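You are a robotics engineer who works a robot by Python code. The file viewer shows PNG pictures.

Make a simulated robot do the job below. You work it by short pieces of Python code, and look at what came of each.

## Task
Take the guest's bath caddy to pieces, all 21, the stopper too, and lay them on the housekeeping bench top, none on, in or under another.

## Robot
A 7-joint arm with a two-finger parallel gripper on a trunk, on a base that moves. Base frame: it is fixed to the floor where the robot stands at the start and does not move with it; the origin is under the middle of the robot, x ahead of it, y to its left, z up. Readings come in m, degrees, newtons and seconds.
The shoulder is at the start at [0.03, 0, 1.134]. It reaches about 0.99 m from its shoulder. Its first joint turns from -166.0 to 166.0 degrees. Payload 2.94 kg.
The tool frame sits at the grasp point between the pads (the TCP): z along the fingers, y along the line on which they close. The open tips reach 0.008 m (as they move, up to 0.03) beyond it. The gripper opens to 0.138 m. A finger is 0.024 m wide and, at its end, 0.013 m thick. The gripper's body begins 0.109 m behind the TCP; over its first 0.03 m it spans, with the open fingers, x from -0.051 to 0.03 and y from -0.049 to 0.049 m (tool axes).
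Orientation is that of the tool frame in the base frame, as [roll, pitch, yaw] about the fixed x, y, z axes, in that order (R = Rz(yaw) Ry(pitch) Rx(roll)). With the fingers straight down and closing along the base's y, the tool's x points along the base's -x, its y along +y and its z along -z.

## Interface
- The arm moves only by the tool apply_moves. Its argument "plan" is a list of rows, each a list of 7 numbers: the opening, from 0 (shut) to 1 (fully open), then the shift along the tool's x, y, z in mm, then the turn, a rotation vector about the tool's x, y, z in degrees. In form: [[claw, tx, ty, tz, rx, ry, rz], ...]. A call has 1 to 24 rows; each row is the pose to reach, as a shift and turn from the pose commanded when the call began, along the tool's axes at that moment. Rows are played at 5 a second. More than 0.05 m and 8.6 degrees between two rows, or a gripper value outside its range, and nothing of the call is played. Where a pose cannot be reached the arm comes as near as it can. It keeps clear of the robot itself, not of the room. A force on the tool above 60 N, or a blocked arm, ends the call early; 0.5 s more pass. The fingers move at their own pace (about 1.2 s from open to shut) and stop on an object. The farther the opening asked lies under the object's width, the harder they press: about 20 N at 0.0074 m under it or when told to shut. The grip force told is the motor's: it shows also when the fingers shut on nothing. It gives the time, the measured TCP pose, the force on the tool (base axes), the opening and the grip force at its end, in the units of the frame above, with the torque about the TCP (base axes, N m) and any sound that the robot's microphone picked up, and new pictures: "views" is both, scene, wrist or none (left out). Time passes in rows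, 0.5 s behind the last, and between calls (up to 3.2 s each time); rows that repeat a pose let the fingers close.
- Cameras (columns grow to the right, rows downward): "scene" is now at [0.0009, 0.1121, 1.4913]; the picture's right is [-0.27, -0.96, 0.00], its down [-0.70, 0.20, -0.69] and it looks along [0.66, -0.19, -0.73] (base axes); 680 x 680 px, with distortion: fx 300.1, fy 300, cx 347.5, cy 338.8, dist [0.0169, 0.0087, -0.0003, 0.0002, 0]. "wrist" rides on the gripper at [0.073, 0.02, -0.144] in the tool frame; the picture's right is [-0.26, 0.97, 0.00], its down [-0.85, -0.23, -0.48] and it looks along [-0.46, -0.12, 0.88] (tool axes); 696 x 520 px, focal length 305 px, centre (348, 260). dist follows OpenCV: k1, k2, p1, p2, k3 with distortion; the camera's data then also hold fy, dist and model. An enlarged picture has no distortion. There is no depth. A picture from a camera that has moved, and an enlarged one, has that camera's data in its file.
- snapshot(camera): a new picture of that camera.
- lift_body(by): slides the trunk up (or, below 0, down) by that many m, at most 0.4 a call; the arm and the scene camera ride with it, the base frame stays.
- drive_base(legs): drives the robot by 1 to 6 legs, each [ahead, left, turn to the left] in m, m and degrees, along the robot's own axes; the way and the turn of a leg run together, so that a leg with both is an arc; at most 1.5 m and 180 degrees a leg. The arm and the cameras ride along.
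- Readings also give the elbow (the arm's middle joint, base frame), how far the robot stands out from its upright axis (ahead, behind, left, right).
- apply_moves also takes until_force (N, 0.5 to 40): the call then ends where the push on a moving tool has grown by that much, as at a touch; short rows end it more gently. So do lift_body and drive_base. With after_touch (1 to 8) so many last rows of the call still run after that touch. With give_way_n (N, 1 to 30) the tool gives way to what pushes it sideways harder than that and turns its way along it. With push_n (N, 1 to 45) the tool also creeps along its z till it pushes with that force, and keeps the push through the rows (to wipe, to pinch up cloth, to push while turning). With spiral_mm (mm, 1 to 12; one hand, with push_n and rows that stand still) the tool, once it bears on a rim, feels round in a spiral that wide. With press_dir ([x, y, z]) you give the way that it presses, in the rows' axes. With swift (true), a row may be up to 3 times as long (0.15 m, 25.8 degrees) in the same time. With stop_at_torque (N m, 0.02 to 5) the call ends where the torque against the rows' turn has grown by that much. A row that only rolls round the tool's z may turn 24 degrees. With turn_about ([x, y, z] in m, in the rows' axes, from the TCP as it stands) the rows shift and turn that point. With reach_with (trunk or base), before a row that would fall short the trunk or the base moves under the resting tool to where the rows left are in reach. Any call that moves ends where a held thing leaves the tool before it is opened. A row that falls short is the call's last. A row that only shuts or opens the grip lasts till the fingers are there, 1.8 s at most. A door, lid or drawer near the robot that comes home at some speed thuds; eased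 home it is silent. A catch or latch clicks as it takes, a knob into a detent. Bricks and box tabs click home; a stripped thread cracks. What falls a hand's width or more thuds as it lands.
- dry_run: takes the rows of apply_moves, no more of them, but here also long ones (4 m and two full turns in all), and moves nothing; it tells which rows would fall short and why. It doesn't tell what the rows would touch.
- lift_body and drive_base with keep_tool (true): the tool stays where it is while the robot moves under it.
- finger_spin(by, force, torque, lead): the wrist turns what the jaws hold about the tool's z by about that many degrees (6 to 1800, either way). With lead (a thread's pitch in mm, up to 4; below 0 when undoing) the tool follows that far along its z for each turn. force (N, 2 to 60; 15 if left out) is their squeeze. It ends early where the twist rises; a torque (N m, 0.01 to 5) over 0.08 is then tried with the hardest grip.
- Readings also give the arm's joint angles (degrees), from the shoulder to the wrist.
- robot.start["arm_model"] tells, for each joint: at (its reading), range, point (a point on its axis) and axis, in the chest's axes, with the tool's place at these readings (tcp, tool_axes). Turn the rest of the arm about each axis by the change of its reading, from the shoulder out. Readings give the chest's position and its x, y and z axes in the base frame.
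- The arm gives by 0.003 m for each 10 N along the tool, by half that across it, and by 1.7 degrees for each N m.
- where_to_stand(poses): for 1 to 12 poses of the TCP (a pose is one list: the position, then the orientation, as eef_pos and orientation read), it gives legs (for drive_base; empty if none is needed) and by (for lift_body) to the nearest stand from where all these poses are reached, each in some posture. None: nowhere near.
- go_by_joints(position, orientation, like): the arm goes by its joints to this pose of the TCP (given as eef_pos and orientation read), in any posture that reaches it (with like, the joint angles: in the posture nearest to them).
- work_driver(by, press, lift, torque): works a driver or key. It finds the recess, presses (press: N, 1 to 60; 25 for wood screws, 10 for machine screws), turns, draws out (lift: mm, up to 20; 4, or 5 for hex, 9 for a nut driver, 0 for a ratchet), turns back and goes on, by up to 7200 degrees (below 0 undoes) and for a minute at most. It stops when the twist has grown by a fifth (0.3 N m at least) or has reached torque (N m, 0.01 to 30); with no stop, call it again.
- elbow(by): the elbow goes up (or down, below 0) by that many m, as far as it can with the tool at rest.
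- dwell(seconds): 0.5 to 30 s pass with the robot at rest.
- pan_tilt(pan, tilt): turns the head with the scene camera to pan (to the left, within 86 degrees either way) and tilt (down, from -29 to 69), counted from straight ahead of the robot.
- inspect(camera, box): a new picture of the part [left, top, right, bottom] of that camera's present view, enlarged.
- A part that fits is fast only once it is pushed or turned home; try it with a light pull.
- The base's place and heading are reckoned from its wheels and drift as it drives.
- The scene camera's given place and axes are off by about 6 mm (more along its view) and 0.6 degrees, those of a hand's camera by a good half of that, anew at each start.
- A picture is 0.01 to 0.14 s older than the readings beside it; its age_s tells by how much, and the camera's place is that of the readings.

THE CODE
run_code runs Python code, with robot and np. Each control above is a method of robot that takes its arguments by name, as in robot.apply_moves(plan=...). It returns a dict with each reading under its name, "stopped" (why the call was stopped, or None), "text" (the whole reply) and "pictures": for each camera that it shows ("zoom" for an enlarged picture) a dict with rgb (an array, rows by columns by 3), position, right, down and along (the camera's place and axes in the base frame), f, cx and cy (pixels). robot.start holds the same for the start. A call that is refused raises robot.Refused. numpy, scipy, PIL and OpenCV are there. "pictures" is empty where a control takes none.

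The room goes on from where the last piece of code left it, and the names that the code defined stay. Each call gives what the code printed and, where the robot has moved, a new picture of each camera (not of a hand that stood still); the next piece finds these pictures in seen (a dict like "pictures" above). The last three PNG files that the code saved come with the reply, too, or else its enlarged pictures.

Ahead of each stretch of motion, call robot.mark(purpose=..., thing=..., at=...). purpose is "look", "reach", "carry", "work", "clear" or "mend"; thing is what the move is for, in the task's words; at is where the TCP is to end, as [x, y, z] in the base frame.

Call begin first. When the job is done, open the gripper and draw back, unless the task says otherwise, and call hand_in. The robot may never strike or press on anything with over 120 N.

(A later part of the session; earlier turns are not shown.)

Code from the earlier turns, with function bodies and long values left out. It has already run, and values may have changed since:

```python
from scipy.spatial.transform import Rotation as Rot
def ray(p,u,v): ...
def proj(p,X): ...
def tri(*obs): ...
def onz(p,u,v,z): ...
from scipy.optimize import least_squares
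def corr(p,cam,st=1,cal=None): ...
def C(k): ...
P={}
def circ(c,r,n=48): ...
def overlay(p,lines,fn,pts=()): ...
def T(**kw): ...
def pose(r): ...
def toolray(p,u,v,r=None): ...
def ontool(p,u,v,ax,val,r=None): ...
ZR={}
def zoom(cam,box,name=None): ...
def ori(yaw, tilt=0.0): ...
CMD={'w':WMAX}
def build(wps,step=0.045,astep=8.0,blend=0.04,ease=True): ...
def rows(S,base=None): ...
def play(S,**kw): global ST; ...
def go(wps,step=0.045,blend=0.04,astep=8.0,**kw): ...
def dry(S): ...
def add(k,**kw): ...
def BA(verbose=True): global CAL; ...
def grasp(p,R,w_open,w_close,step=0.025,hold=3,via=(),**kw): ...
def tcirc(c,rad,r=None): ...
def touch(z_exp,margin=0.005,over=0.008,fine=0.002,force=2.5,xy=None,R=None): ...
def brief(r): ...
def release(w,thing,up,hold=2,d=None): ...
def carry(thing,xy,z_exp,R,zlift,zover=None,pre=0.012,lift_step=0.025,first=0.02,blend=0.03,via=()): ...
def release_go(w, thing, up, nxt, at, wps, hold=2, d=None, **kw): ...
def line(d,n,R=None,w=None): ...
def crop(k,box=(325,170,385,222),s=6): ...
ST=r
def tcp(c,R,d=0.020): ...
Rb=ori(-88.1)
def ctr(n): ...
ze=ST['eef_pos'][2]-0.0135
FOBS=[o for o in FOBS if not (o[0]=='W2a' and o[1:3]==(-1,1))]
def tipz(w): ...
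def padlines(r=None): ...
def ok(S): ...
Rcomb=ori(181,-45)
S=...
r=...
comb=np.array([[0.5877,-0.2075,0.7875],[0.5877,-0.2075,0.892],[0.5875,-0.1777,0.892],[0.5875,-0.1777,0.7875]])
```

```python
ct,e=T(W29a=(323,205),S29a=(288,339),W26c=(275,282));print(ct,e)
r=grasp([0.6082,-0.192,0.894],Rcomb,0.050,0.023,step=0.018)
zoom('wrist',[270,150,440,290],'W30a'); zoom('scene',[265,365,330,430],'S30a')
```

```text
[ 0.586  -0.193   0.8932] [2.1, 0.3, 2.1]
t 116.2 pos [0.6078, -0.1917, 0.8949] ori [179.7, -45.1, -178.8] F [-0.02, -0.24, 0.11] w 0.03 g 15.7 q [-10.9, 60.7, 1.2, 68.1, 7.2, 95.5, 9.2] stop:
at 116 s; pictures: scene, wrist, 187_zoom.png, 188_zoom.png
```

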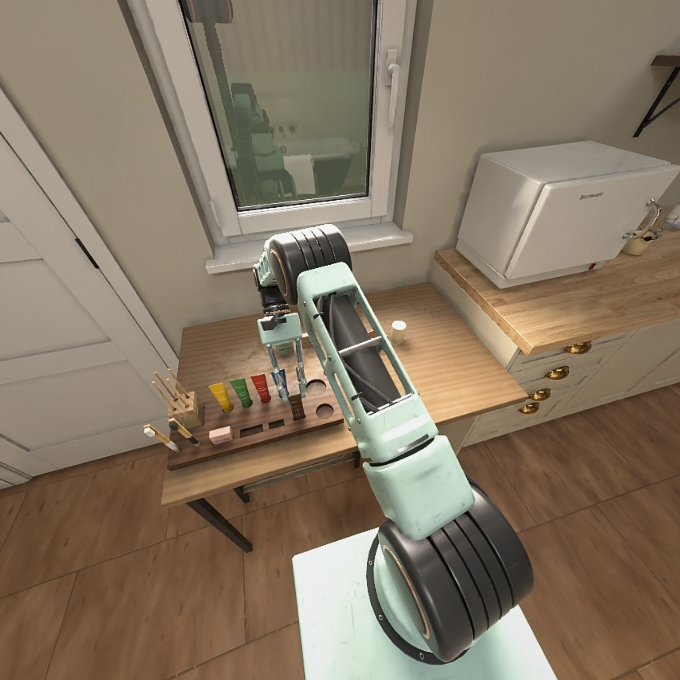

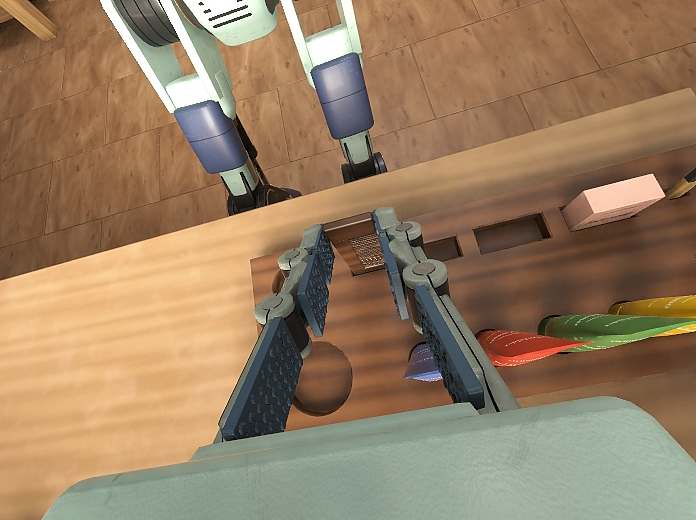

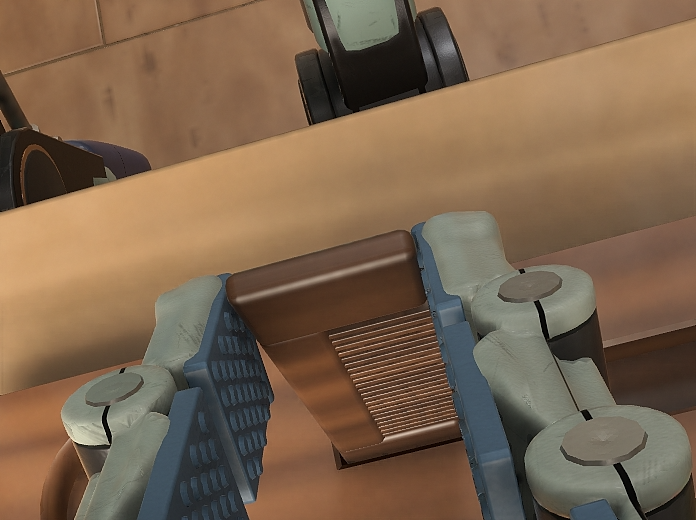

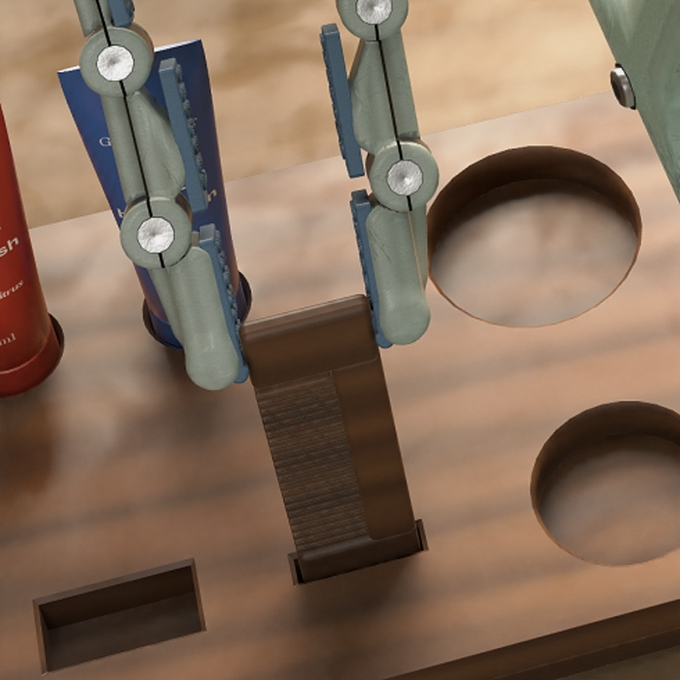

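```python
p,R=pose(ST); Rp=ori(181,43); w=CMD['w']
robot.mark(purpose='carry',thing='comb',at=[0.628,-0.625,0.79])
S=build([(p+[0,0,0.022],R,w,0.012),(p+[0,-0.005,0.055],R,w,0.025),([0.628,-0.625,0.86],Rp,w),([0.628,-0.625,0.802],Rp,w,0.03)],blend=0.025)
if ok(S):
    r=play(S)
    if not r['stopped'] and r['width']>0.028: r=touch(0.789,margin=0.005,over=0.006,force=2.0)
zoom('wrist',[220,150,480,345],'W31a'); zoom('scene',[400,330,500,430],'S31a')
```

```text
t 120.4 pos [0.6279, -0.6264, 0.803] ori [-179.6, 42.8, -178.7] F [1.0, 0.7, 1.4] w 0.03 g 15.5 q [90.7, 64.5, 45.5, 118.9, -2.7, -9.9, -70.7] stop: 
t 122.4 pos [0.6279, -0.6244, 0.7905] ori [-179.6, 42.8, -178.7] F [0.0, -0.5, 0.4] w 0.03 g 16.2 q [90.2, 66.6, 44.7, 118.0, -3.7, -10.7, -71.0] stop: stopped in row 7: the force on the tool changed by as much as was asked; the commanded pose now lies on the ro
at 122 s; pictures: scene, wrist, 193_zoom.png, 194_zoom.png
```

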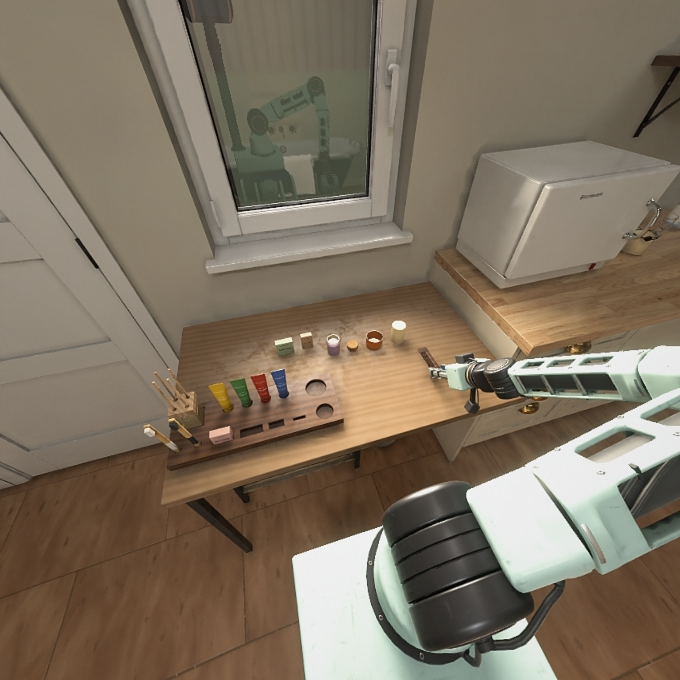

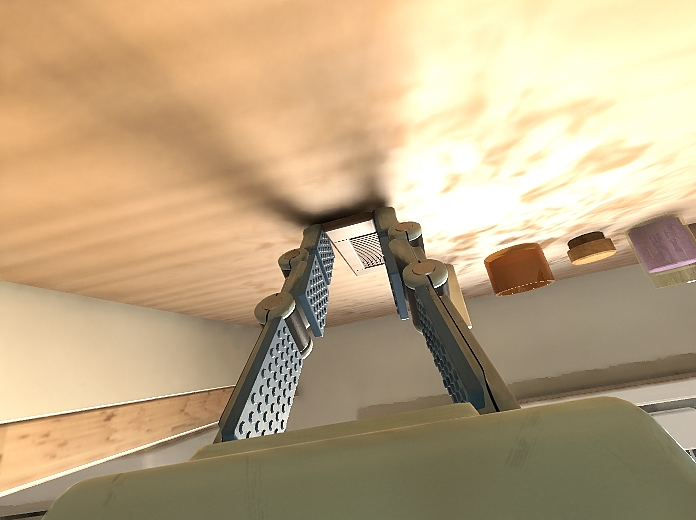

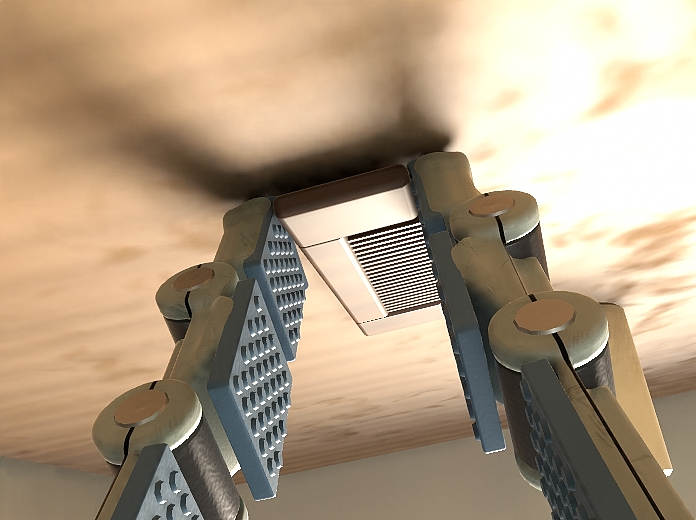

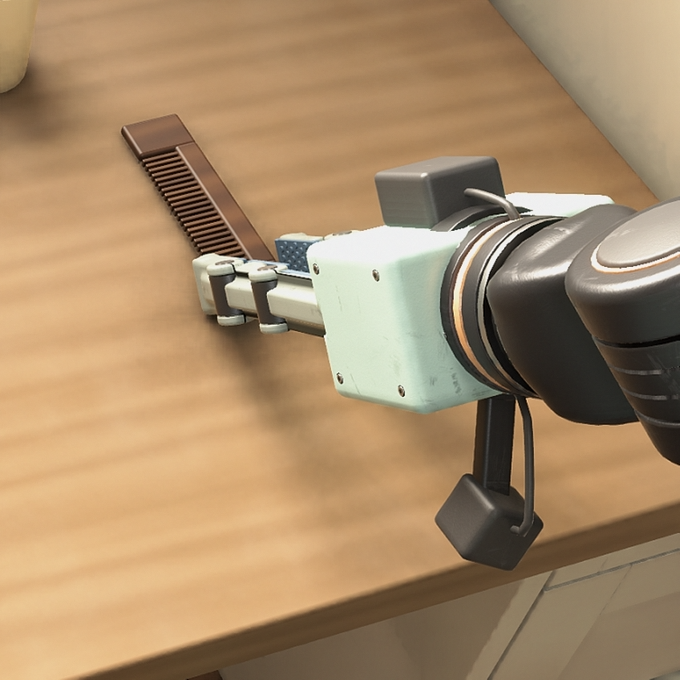

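```python
zoom('scene',[255,290,425,400],'S31b')
r=release(0.046,'comb',0.04)
Rt=ori(182,70)
cb=np.array([0.5648,0.0553,0.875]); G=tcp(cb,Rt,0.025)
robot.mark(purpose='reach',thing='toothbrush',at=[float(x) for x in G])
S=build([([0.62,-0.42,0.95],ori(181,15),0.040),([0.57,-0.17,0.975],ori(182,15),0.034),(tcp(cb,Rt,0.095)+[0,-0.01,0.005],ori(182,66),0.028),(tcp(cb,Rt,0.06),Rt,0.028,0.03)],blend=0.08)
for s in S: print(s[0],s[1].as_euler('xyz',degrees=True)[1].round(0),end=' | ')
if ok(S): r=play(S)
zoom('wrist',[240,130,480,310],'W32a'); zoom('scene',[115,385,215,485],'S32a'); zoom('scene',[390,320,470,400],'S32b')
```

```text
t 124.0 pos [0.626, -0.6265, 0.8295] ori [-179.6, 42.8, -178.7] F [-1.1, -0.1, -0.1] w 0.0465 g 0.0 q [91.3, 60.3, 46.9, 120.4, -1.9, -8.1, -68.6] stop: 
[ 0.6255 -0.6104  0.8389] 41.0 | [ 0.6244 -0.5724  0.861 ] 36.0 | [ 0.6233 -0.5337  0.8836] 30.0 | [ 0.6222 -0.4951  0.9062] 25.0 | [ 0.6203 -0.4559  0.927 ] 20.0 | [ 0.6163 -0.4153  0.9427] 17.0 | [ 0.6102 -0.3733  0.9533] 15.0 | [ 0.602  -0.3299  0.959 ] 15.0 | [ 0.5932 -0.2862  0.9634] 15.0 | [ 0.5843 -0.2428  0.9674] 15.0 | [ 0.5742 -0.2014  0.9685] 17.0 | [ 0.5627 -0.1626  0.9664] 21.0 | [ 0.5498 -0.1263  0.9609] 26.0 | [ 0.5355 -0.0924  0.9521] 34.0 | [ 0.5207 -0.0592  0.9424] 42.0 | [ 0.506  -0.0261  0.9326] 50.0 | [0.4912 0.0071 0.9228] 58.0 | [0.4818 0.0369 0.9126] 65.0 | [0.4986 0.05   0.9006] 69.0 | [0.5085 0.0533 0.8955] 70.0 | t 128.6 pos [0.5094, 0.0552, 0.8966] ori [179.4, 70.2, -178.6] F [-0.4, 0.4, 0.0] w 0.0266 g 0.1 q [-71.3, 51.8, 8.8, 122.8, -103.0, 75.5, 172.7] stop:
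at 129 s; pictures: scene, wrist, 200_zoom.png, 201_zoom.png, 202_zoom.png
```

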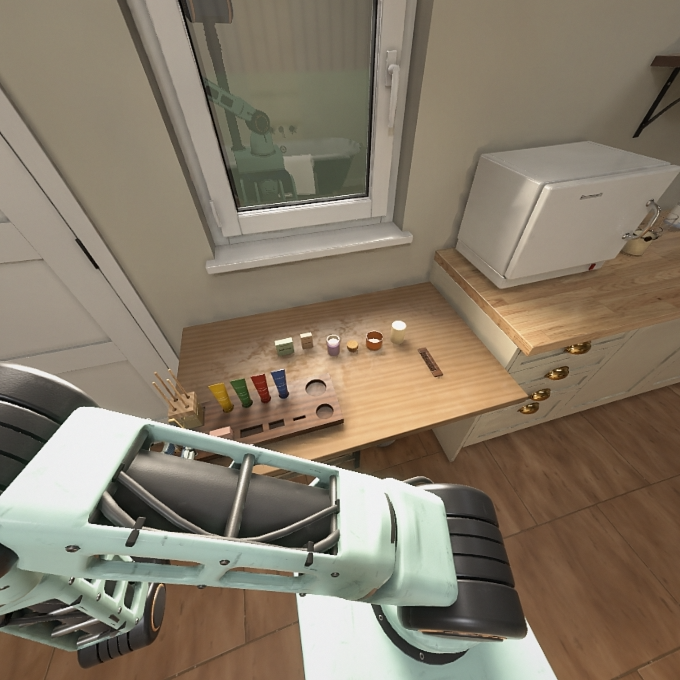

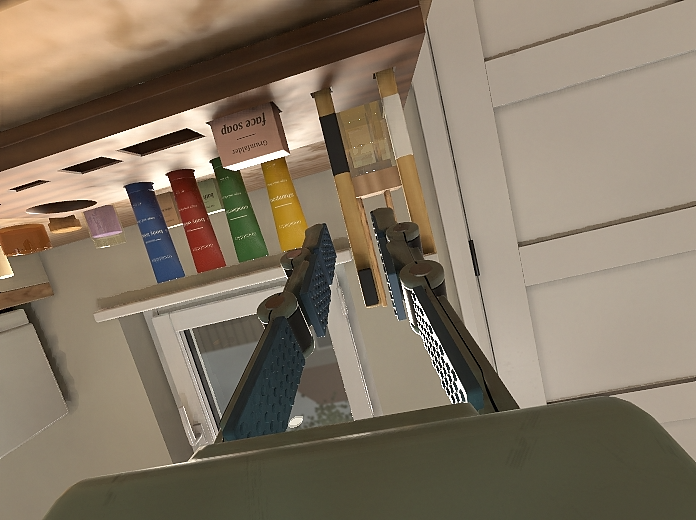

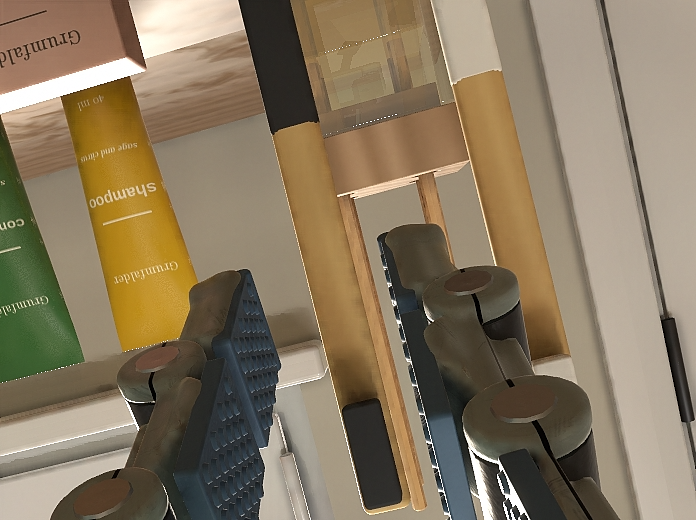

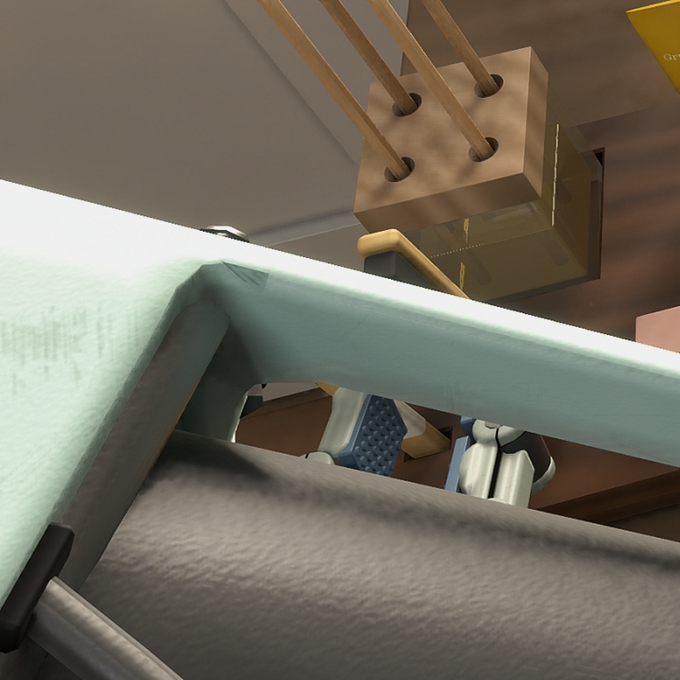

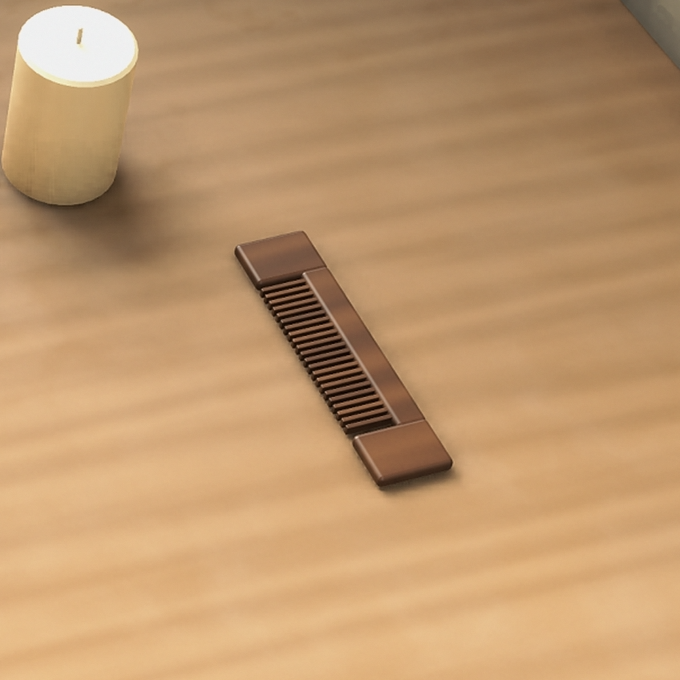

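```python
zoom('wrist',[280,20,480,200],'W32b'); zoom('wrist',[320,170,470,320],'W32c')
print('band R',T(W32a=(296,128),S28b=(466,342),s1=(298,507)))
print('band L',T(W32a=(476,76),S28b=(295,386),s1=(174,535)))
print('top R',T(W32a=(387,510),S28b=(326,197),s1=(280,333),w1=(316,170)))
brR=np.array([[0.5775,0.0565,0.7875],[0.5556,0.054,0.942]]);brL=np.array([[0.576,0.1005,0.7875],[0.5545,0.098,0.942]])
RL=[np.array([P['reed'+k],P['reed'+k]-[0,0,0.11]]) for k in('FR','FL','BR','BL')]
overlay(C('W32b'),[brR,brL]+RL,'o1.png',pts=[P['capFR'],P['capFL'],P['trayFL']]);overlay(C('W32c'),[brR,brL]+RL,'o2.png')
dry([(G,Rt,0.028),(G+[0,0,0.04],Rt,0.028)]);print(ST['text'])
```

```text
band R (array([0.566 , 0.0554, 0.846 ]), [1.2, 0.3, 1.0])
band L (array([0.5643, 0.0997, 0.8461]), [0.4, 0.8, 0.9])
top R (array([0.5577, 0.0546, 0.9402]), [1.3, 0.5, 1.4, 0.7])
2 rows: every row is in reach
time_s: 128.6
eef_pos: [0.5094, 0.0552, 0.8966]
orientation: [179.4, 70.2, -178.6]
ft_force: [-0.4, 0.4, 0.0]
wrist_torque: [0.02, -0.05, 0.04]
width: 0.0266
gripper_force: 0.1
joint angles: [-71.3, 51.8, 8.8, 122.8, -103.0, 75.5, 172.7]
elbow: [0.2822, -0.0291, 1.3337]
joints allow a turn about the tool's z of: [0.0, -340.0]
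trunk travel left (down, up): [-0.354, 0.099]
robot x, y, heading: [0.1617, -0.3225, 0.7]
stands out: [0.387, 0.283, 0.418, 0.283]
chest position: [0.1592, -0.3201, 1.1343]
chest axes: [[1.0, 0.008, 0.0], [-0.008, 1.0, 0.0001], [0.0, -0.0001, 1.0]]
head pan, tilt: [-15.9, 46.5]
at 129 s; pictures: scene, wrist, o1.png, o2.png
```

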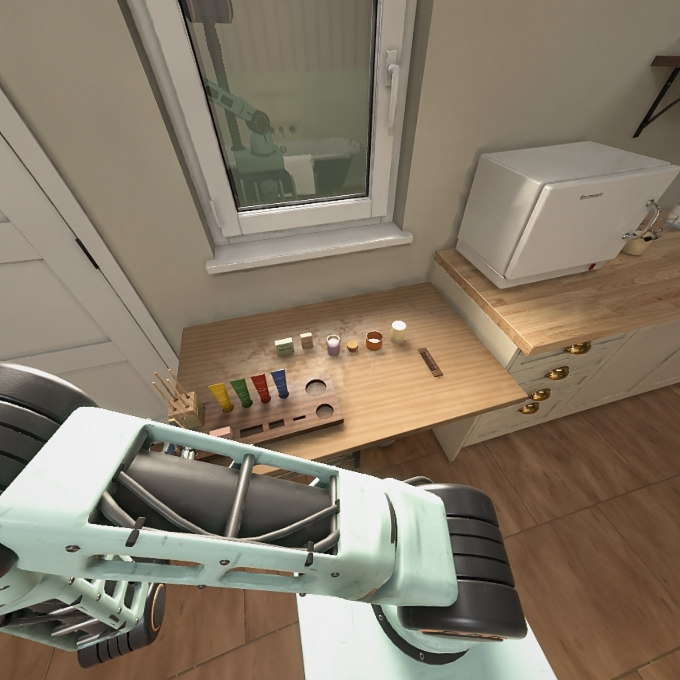

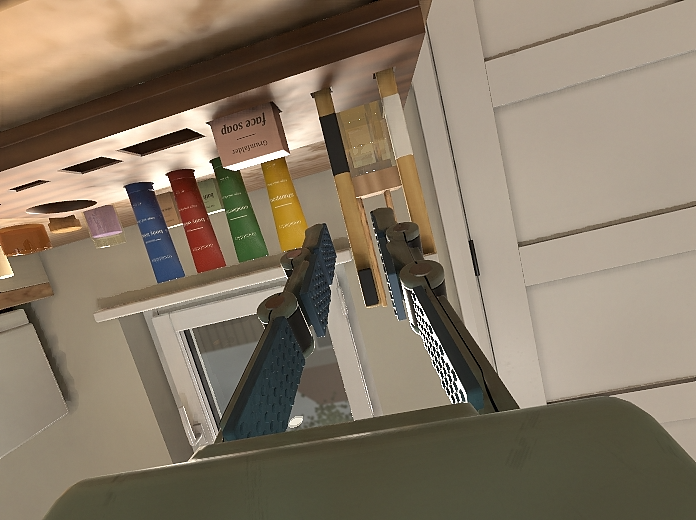

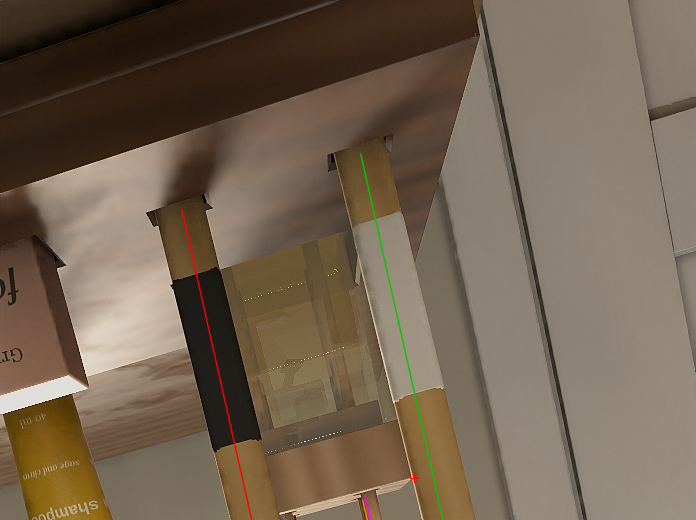

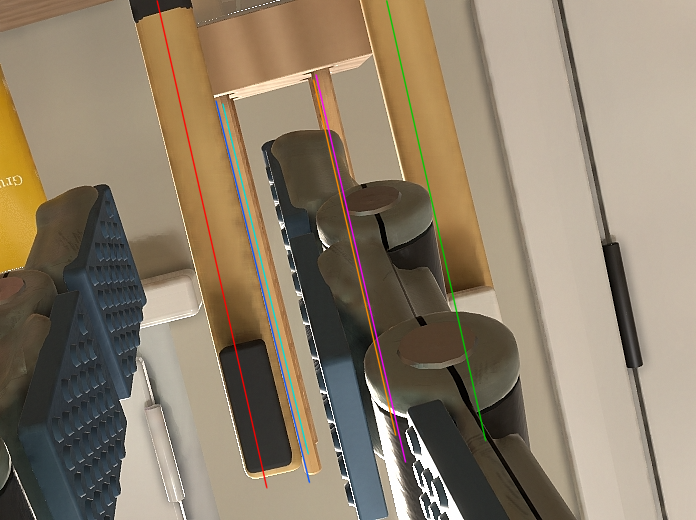

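```python
def lay(thing,axis,lift1,lift2,x,y,tilt,wmin,zc,via_y=-0.16):
    p,R=pose(ST); w=CMD['w']; axis=np.array(axis)/np.linalg.norm(axis); Rp=ori(182,tilt)
    robot.mark(purpose='carry',thing=thing,at=[x,y,zc])
    top=p+axis*lift1+[0,0,lift2]
    S=build([(p+axis*lift1,R,w,0.012 if lift1<0.04 else 0.022),(top,R,w,0.025),([0.60,via_y,top[2]],ori(182,22),w),([x,y,zc+0.07],Rp,w),([x,y,zc+0.011],Rp,w,0.03)],blend=0.035)
    if not ok(S): return None
    r=play(S)
    if not r['stopped'] and r['width']>wmin: r=touch(zc,margin=0.004,over=0.006,force=2.0)
    return r
r=grasp(G,Rt,0.028,0.005,step=0.018)
zoom('wrist',[240,130,480,310],'W33a')
if not r['stopped'] and 0.010<r['width']<0.016:
    r=lay('toothbrush',[-0.134,0,0.991],0.022,0.055,0.667,-0.56,-26,0.010,0.791)
zoom('wrist',[170,60,530,330],'W33b')
```

```text
t 130.8 pos [0.5433, 0.054, 0.8833] ori [-179.7, 70.1, -177.9] F [0.37, 0.62, -0.11] w 0.0124 g 16.4 q [-68.5, 53.8, 6.4, 120.7, -107.1, 73.2, 172.6] stop: 
t 135.8 pos [0.668, -0.5607, 0.8022] ori [-179.9, -26.1, -178.1] F [-0.1, -0.1, -1.1] w 0.0121 g 16.3 q [28.0, 68.7, 12.3, 60.0, -21.8, 77.8, -12.9] stop: 
t 137.6 pos [0.6679, -0.5604, 0.7905] ori [180.0, -25.9, -178.2] F [0.3, -0.4, 1.2] w 0.0121 g 16.6 q [27.9, 70.0, 12.1, 59.7, -21.8, 76.8, -12.8] stop: stopped in row 6: the force on the tool changed by as much as was asked; the commanded pose now lies on the ro
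at 138 s; pictures: scene, wrist, 209_zoom.png, 213_zoom.png
```

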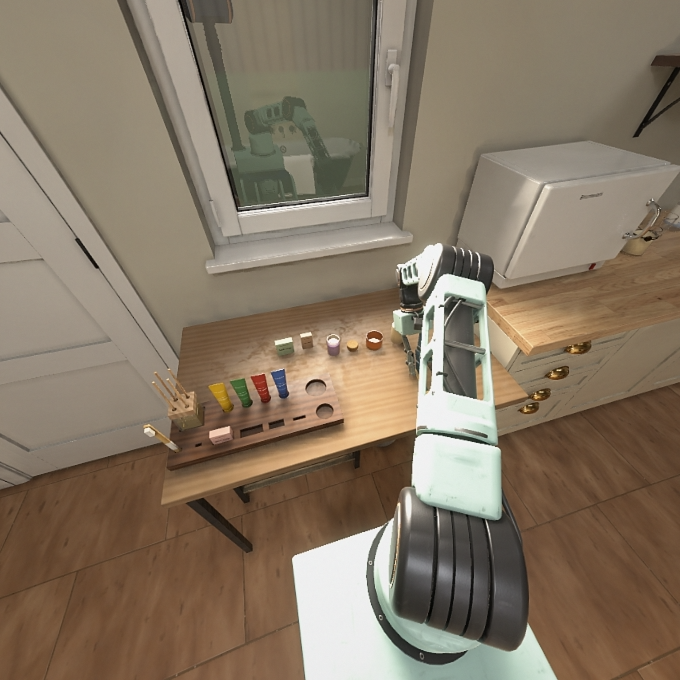

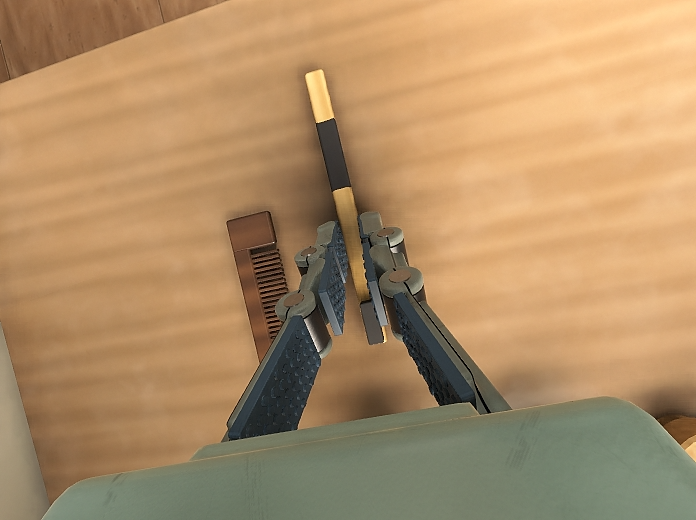

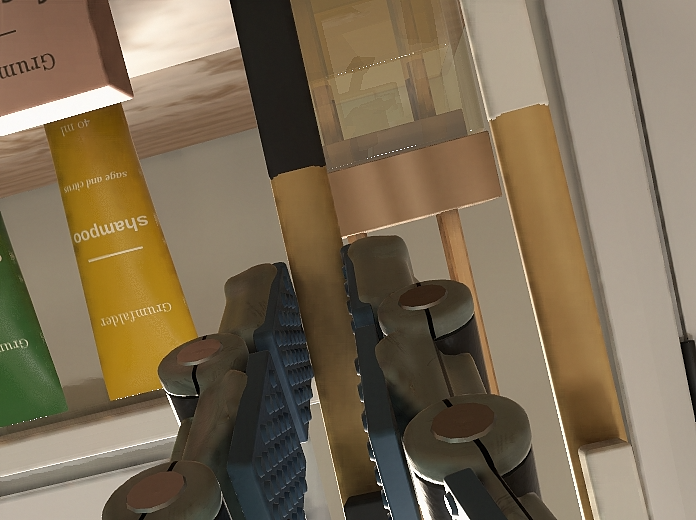

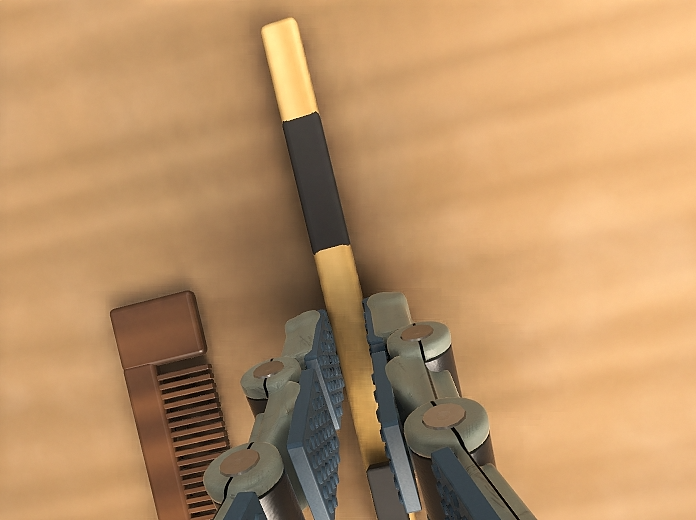

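```python
def release_low(w,thing,up=0.035):
    p,R=pose(ST); dz=max(0,(tipz(w)-tipz(ST['width']))*0.9)
    robot.mark(purpose='clear',thing=thing,at=[float(x) for x in p+[0,0,up]])
    S=[(p+[0,0,dz*.5],R,w),(p+[0,0,dz],R,w),(p+[0,0,0.012],R,w),(p+[0,0,up],R,w)]
    return play(S)
def to_stick(thing,c,R,w,zmid=0.965,d=0.025,pre=0.03):
    G=tcp(c,R,d); robot.mark(purpose='reach',thing=thing,at=[float(x) for x in G])
    p,R0=pose(ST); e=R.as_euler('xyz',degrees=True)
    S=build([([0.63,p[1]+0.13,0.91],ori(182,-8),w),([0.575,-0.17,zmid],ori(182,22),w),(tcp(c,R,d+pre+0.03)+[0,-0.008,0.004],R*Rot.from_euler('y',4,degrees=True),w),(tcp(c,R,d+pre),R,w,0.03)],blend=0.08)
    if ok(S): play(S)
    return G
r=release_low(0.028,'toothbrush')
cb=np.array([0.5634,0.0993,0.875])
G=to_stick('toothbrush',cb,Rt,0.028)
zoom('wrist',[240,130,480,310],'W34a'); zoom('scene',[370,320,470,420],'S34b')
overlay(C('W34a'),[brL]+RL+padlines(),'o1.png');overlay(C('S34b'),[],'o2.png')
```

```text
t 139.1 pos [0.6675, -0.5604, 0.8251] ori [180.0, -25.8, -178.2] F [-0.2, -0.6, -0.6] w 0.0285 g 0.0 q [28.1, 66.1, 12.3, 61.3, -21.2, 79.0, -13.3] stop: 
t 143.3 pos [0.507, 0.0975, 0.8957] ori [-179.8, 69.6, -177.6] F [0.3, -0.6, -0.2] w 0.0285 g 0.0 q [-71.1, 53.4, 10.8, 115.4, -101.0, 75.5, 166.0] stop:
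at 143 s; pictures: scene, wrist, o1.png, o2.png
```

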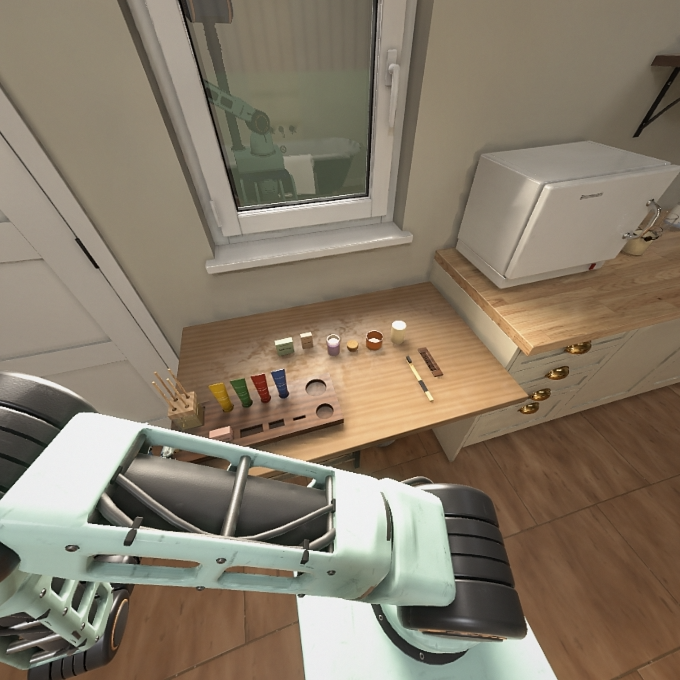

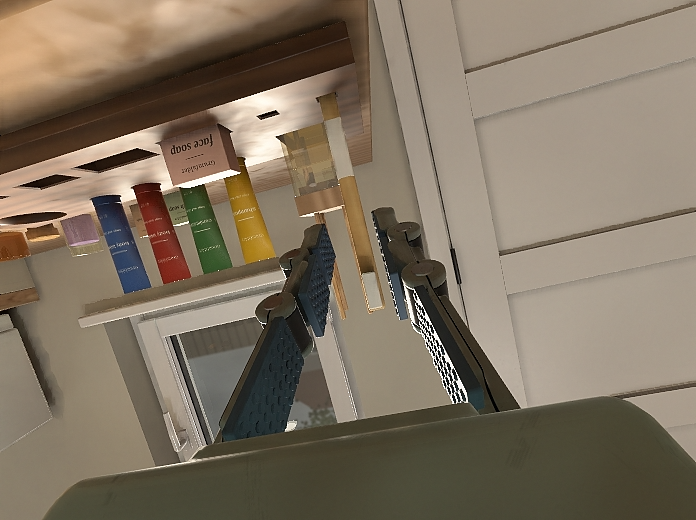

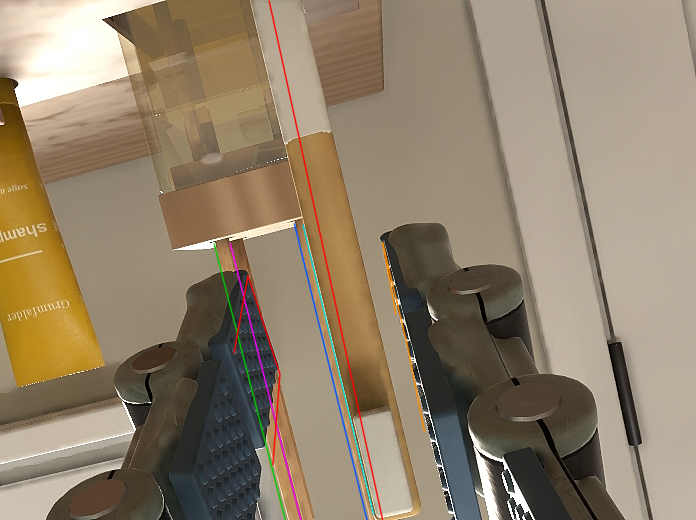

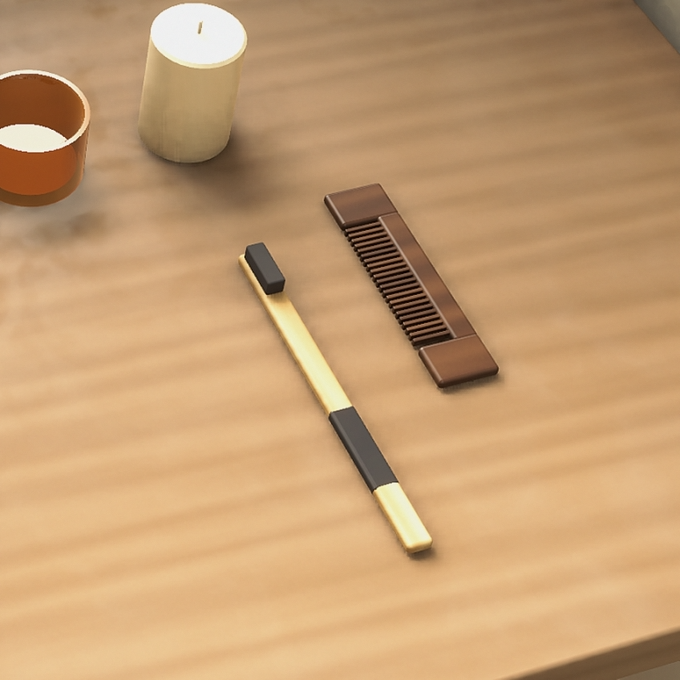

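```python
r=grasp(G+[0,0.0025,0],Rt,0.028,0.005,step=0.018)
zoom('wrist',[240,130,480,310],'W35a')
if not r['stopped'] and 0.010<r['width']<0.016:
    r=lay('toothbrush',[-0.134,0,0.991],0.022,0.055,0.667,-0.515,-26,0.010,0.7905)
zoom('wrist',[170,60,530,330],'W35b'); zoom('scene',[140,355,220,435],'S35c')
```

```text
t 145.4 pos [0.5406, 0.0994, 0.8835] ori [179.5, 70.4, -178.3] F [0.06, -0.1, -0.13] w 0.0121 g 16.8 q [-68.9, 56.0, 8.4, 112.6, -104.5, 73.8, 166.4] stop: 
t 150.4 pos [0.6668, -0.5148, 0.8011] ori [-179.6, -26.3, -178.3] F [0.5, -0.1, -0.3] w 0.0121 g 16.2 q [26.8, 66.8, 16.6, 65.9, -24.1, 76.1, -6.5] stop: 
t 152.0 pos [0.6677, -0.512, 0.7922] ori [-179.6, -26.3, -178.3] F [0.1, 0.0, -0.1] w 0.0121 g 16.1 q [26.7, 68.0, 16.3, 65.2, -24.2, 75.4, -6.5] stop: stopped in row 6: the force on the tool changed by as much as was asked; the commanded pose now lies on the ro
at 152 s; pictures: scene, wrist, 222_zoom.png, 226_zoom.png, 227_zoom.png
```

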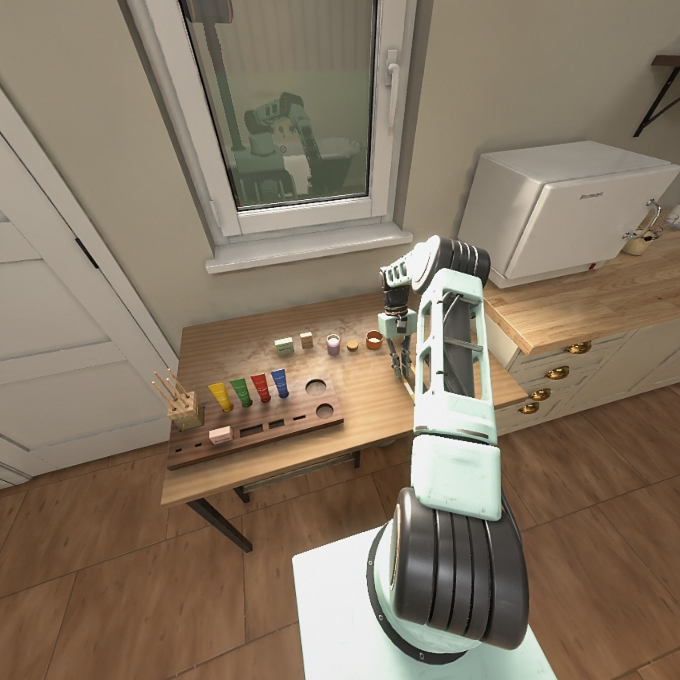

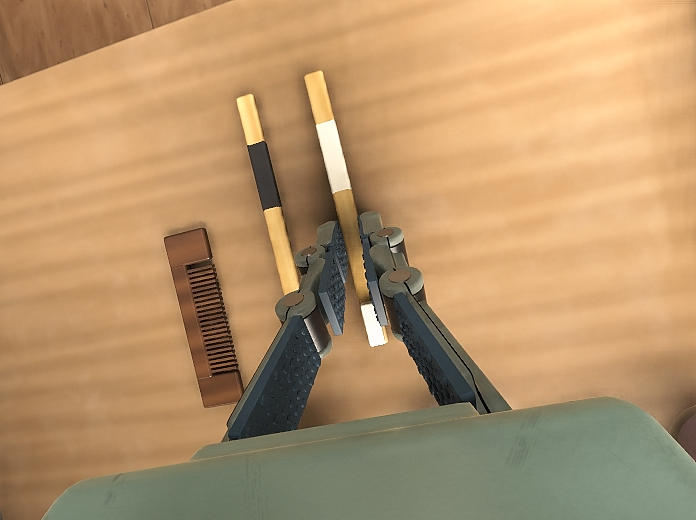

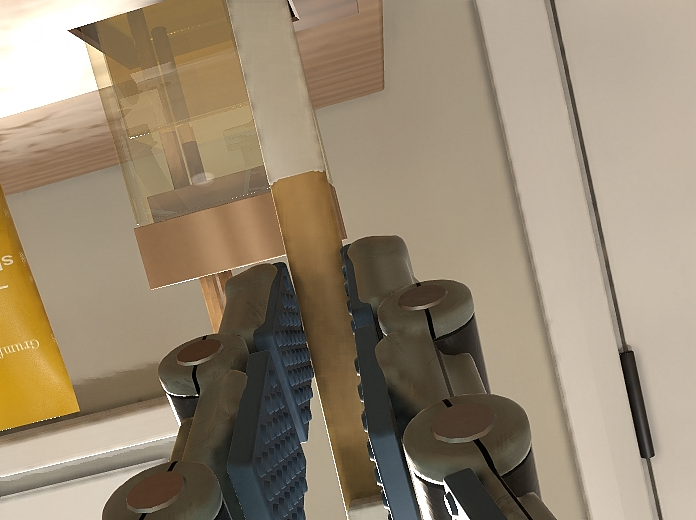

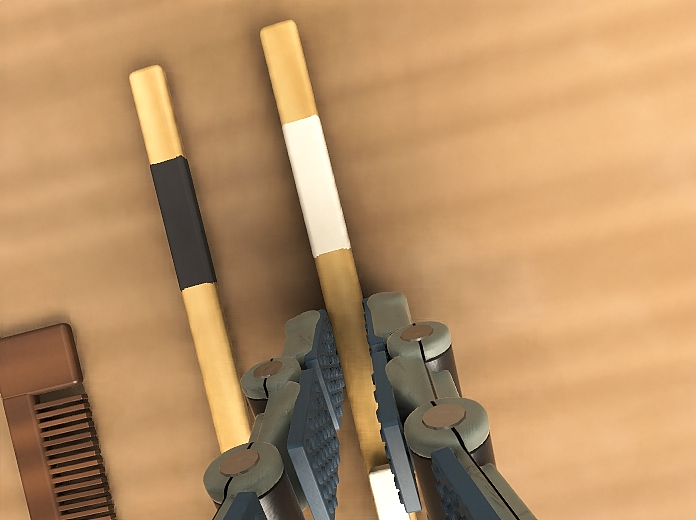

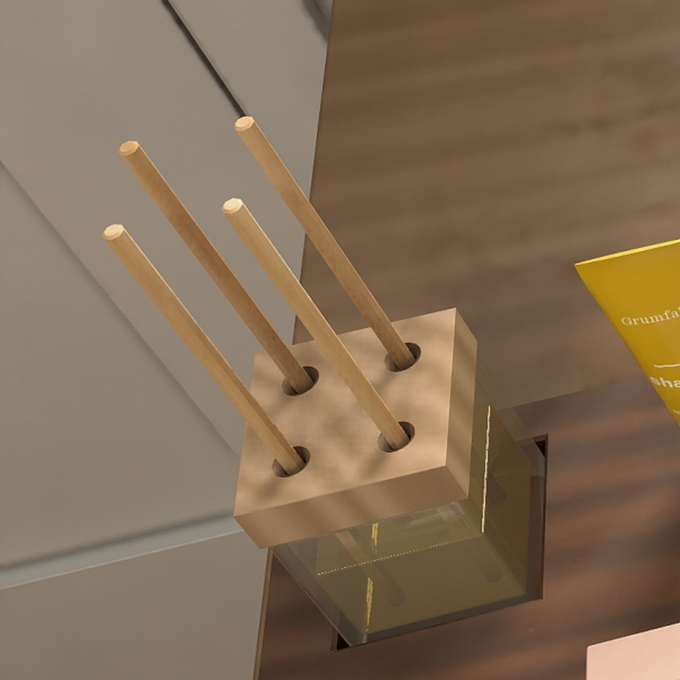

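```python
r=release_low(0.026,'toothbrush')
def reedc(k): return np.r_[P['reed'+k][:2]+[0.0005,0.0015],0.91]
G=to_stick('diffuser reed',reedc('FR'),Rt,0.017,zmid=0.975,d=0.0245)
zoom('wrist',[260,150,460,370],'W36a'); zoom('scene',[130,355,230,455],'S36a')
RL=[np.array([reedc(k)+[0,0,0.061],reedc(k)-[0,0,0.049]]) for k in('FR','FL','BR','BL')]
overlay(C('W36a'),RL+padlines(),'o1.png');overlay(C('S36a'),RL+padlines(),'o2.png');overlay(C('W36a'),[],'o3.png')
```

```text
t 153.7 pos [0.6659, -0.5138, 0.8258] ori [-179.8, -26.2, -178.1] F [0.3, -0.3, 0.1] w 0.0265 g 0.2 q [27.0, 64.0, 16.6, 67.0, -23.4, 77.5, -6.9] stop: 
t 157.8 pos [0.5937, 0.061, 0.9291] ori [179.5, 69.9, -178.5] F [-0.5, -0.6, 0.3] w 0.0172 g 0.0 q [-55.6, 48.0, 13.7, 119.6, -112.4, 73.7, 163.1] stop:
at 158 s; pictures: scene, wrist, o1.png, o2.png, o3.png
```

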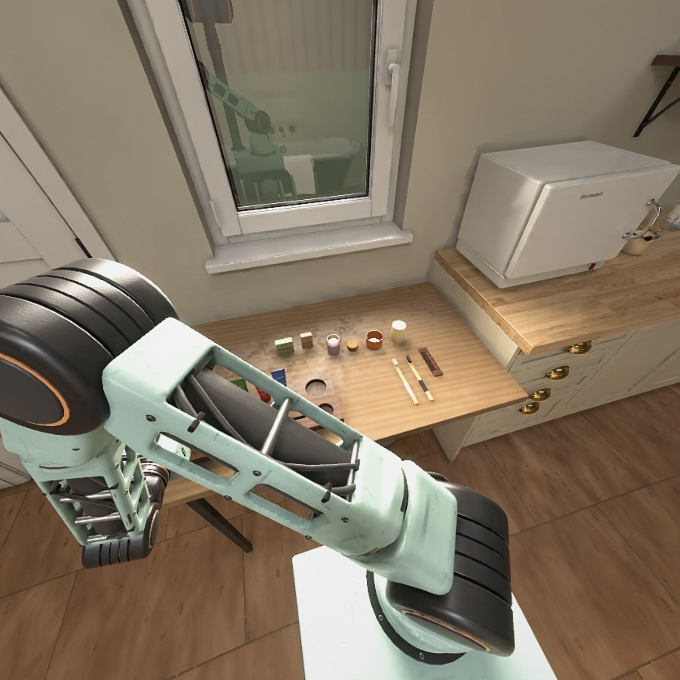

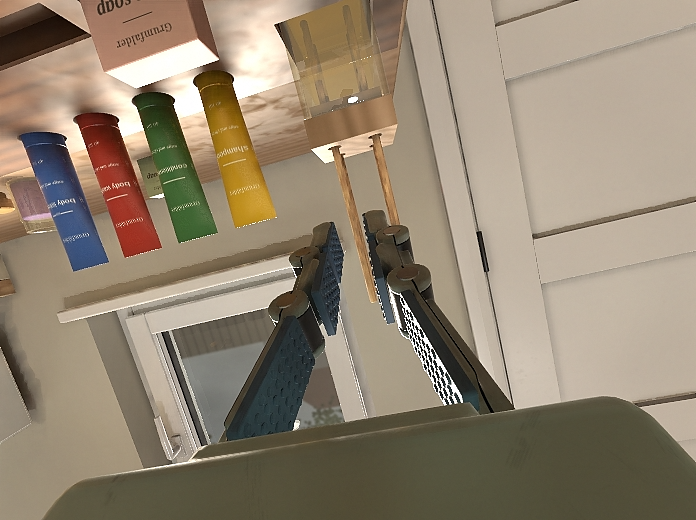

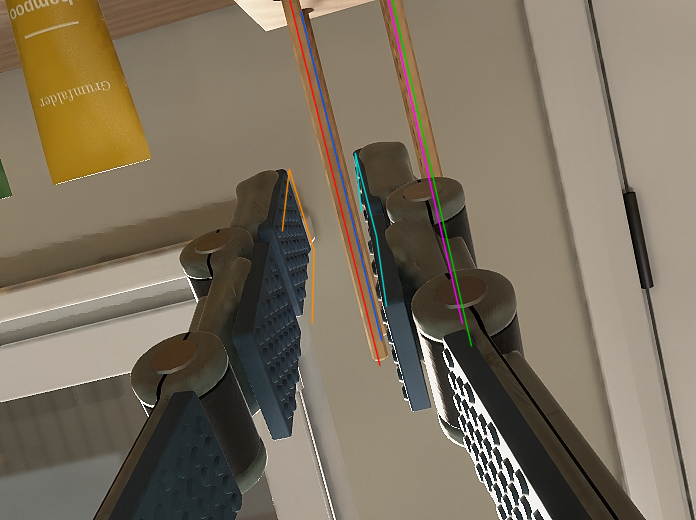

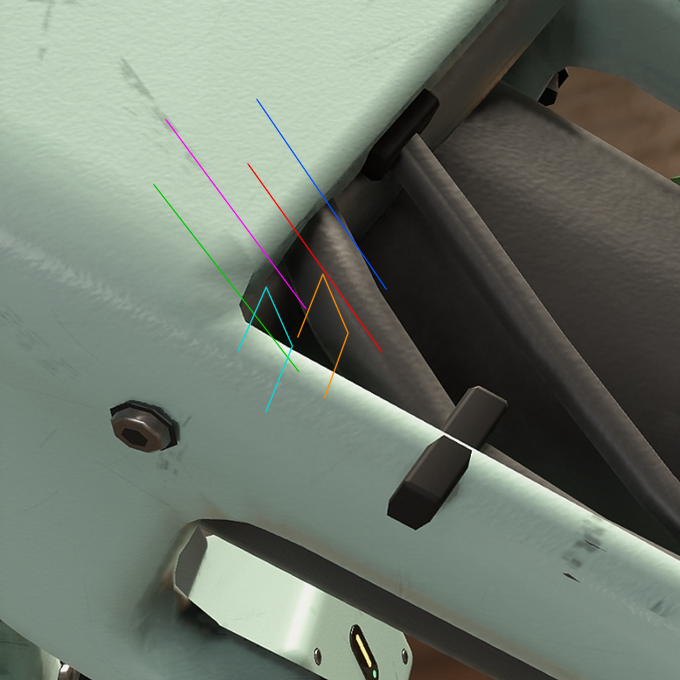

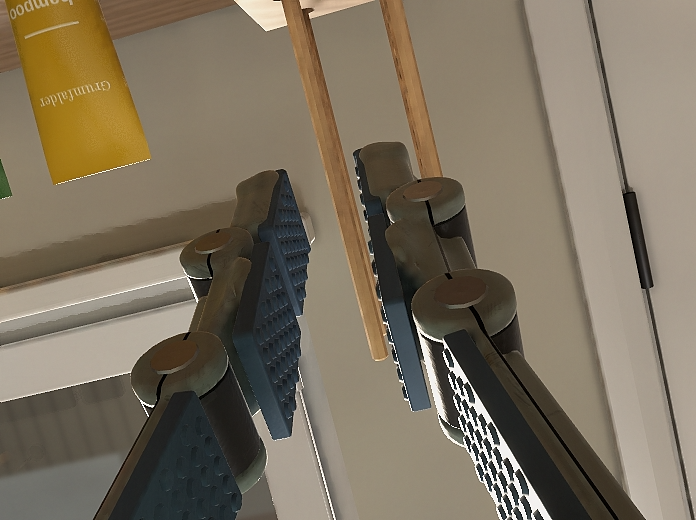

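```python
def register(p,obs,X):
    names=list(obs); A=np.array([P[n] for n in names]); U=np.array([obs[n] for n in names],float); X=np.array(X)
    def tf(x,Y): return Rot.from_rotvec(x[3:]).apply(Y-X)+X+x[:3]
    s=least_squares(lambda x:np.r_[((proj(p,tf(x,A))-U)/0.7).ravel(),x[:3]/0.004,x[3:]/0.006],np.zeros(6),x_scale=.01)
    print('shift mm',s.x[:3]*1000,'rot',np.degrees(s.x[3:]),'rms',np.sqrt(np.mean(s.fun**2)).round(2)); return s.x[:3]
d=register(corr(seen['wrist'],'w'),dict(yelL=(277,217),yelR=(236,228),greenL=(218,233),greenR=(179,243),redL=(162,248),redR=(123,257),blueL=(108,262),blueR=(73,271),capFR=(311,150),capFL=(396,122),pinkFR=(104,71),pinkFL=(199,37)),reedc('FR'))
dx=float(np.clip(d[0],-0.002,0.002))
r=grasp(G+[dx,-0.0003,0],Rt,0.017,0.0,step=0.016)
zoom('wrist',[260,130,460,370],'W37a')
```

```text
shift mm [ 2.6577  1.0301 -0.6314] rot [-0.3565 -0.3023 -0.5712] rms 1.18
t 160.1 pos [0.6197, 0.061, 0.9177] ori [179.5, 69.9, -178.6] F [0.3, 0.47, -0.14] w 0.0049 g 18.7 q [-53.6, 49.9, 12.1, 117.1, -115.5, 71.7, 162.9] stop:
at 160 s; pictures: scene, wrist, 236_zoom.png
```

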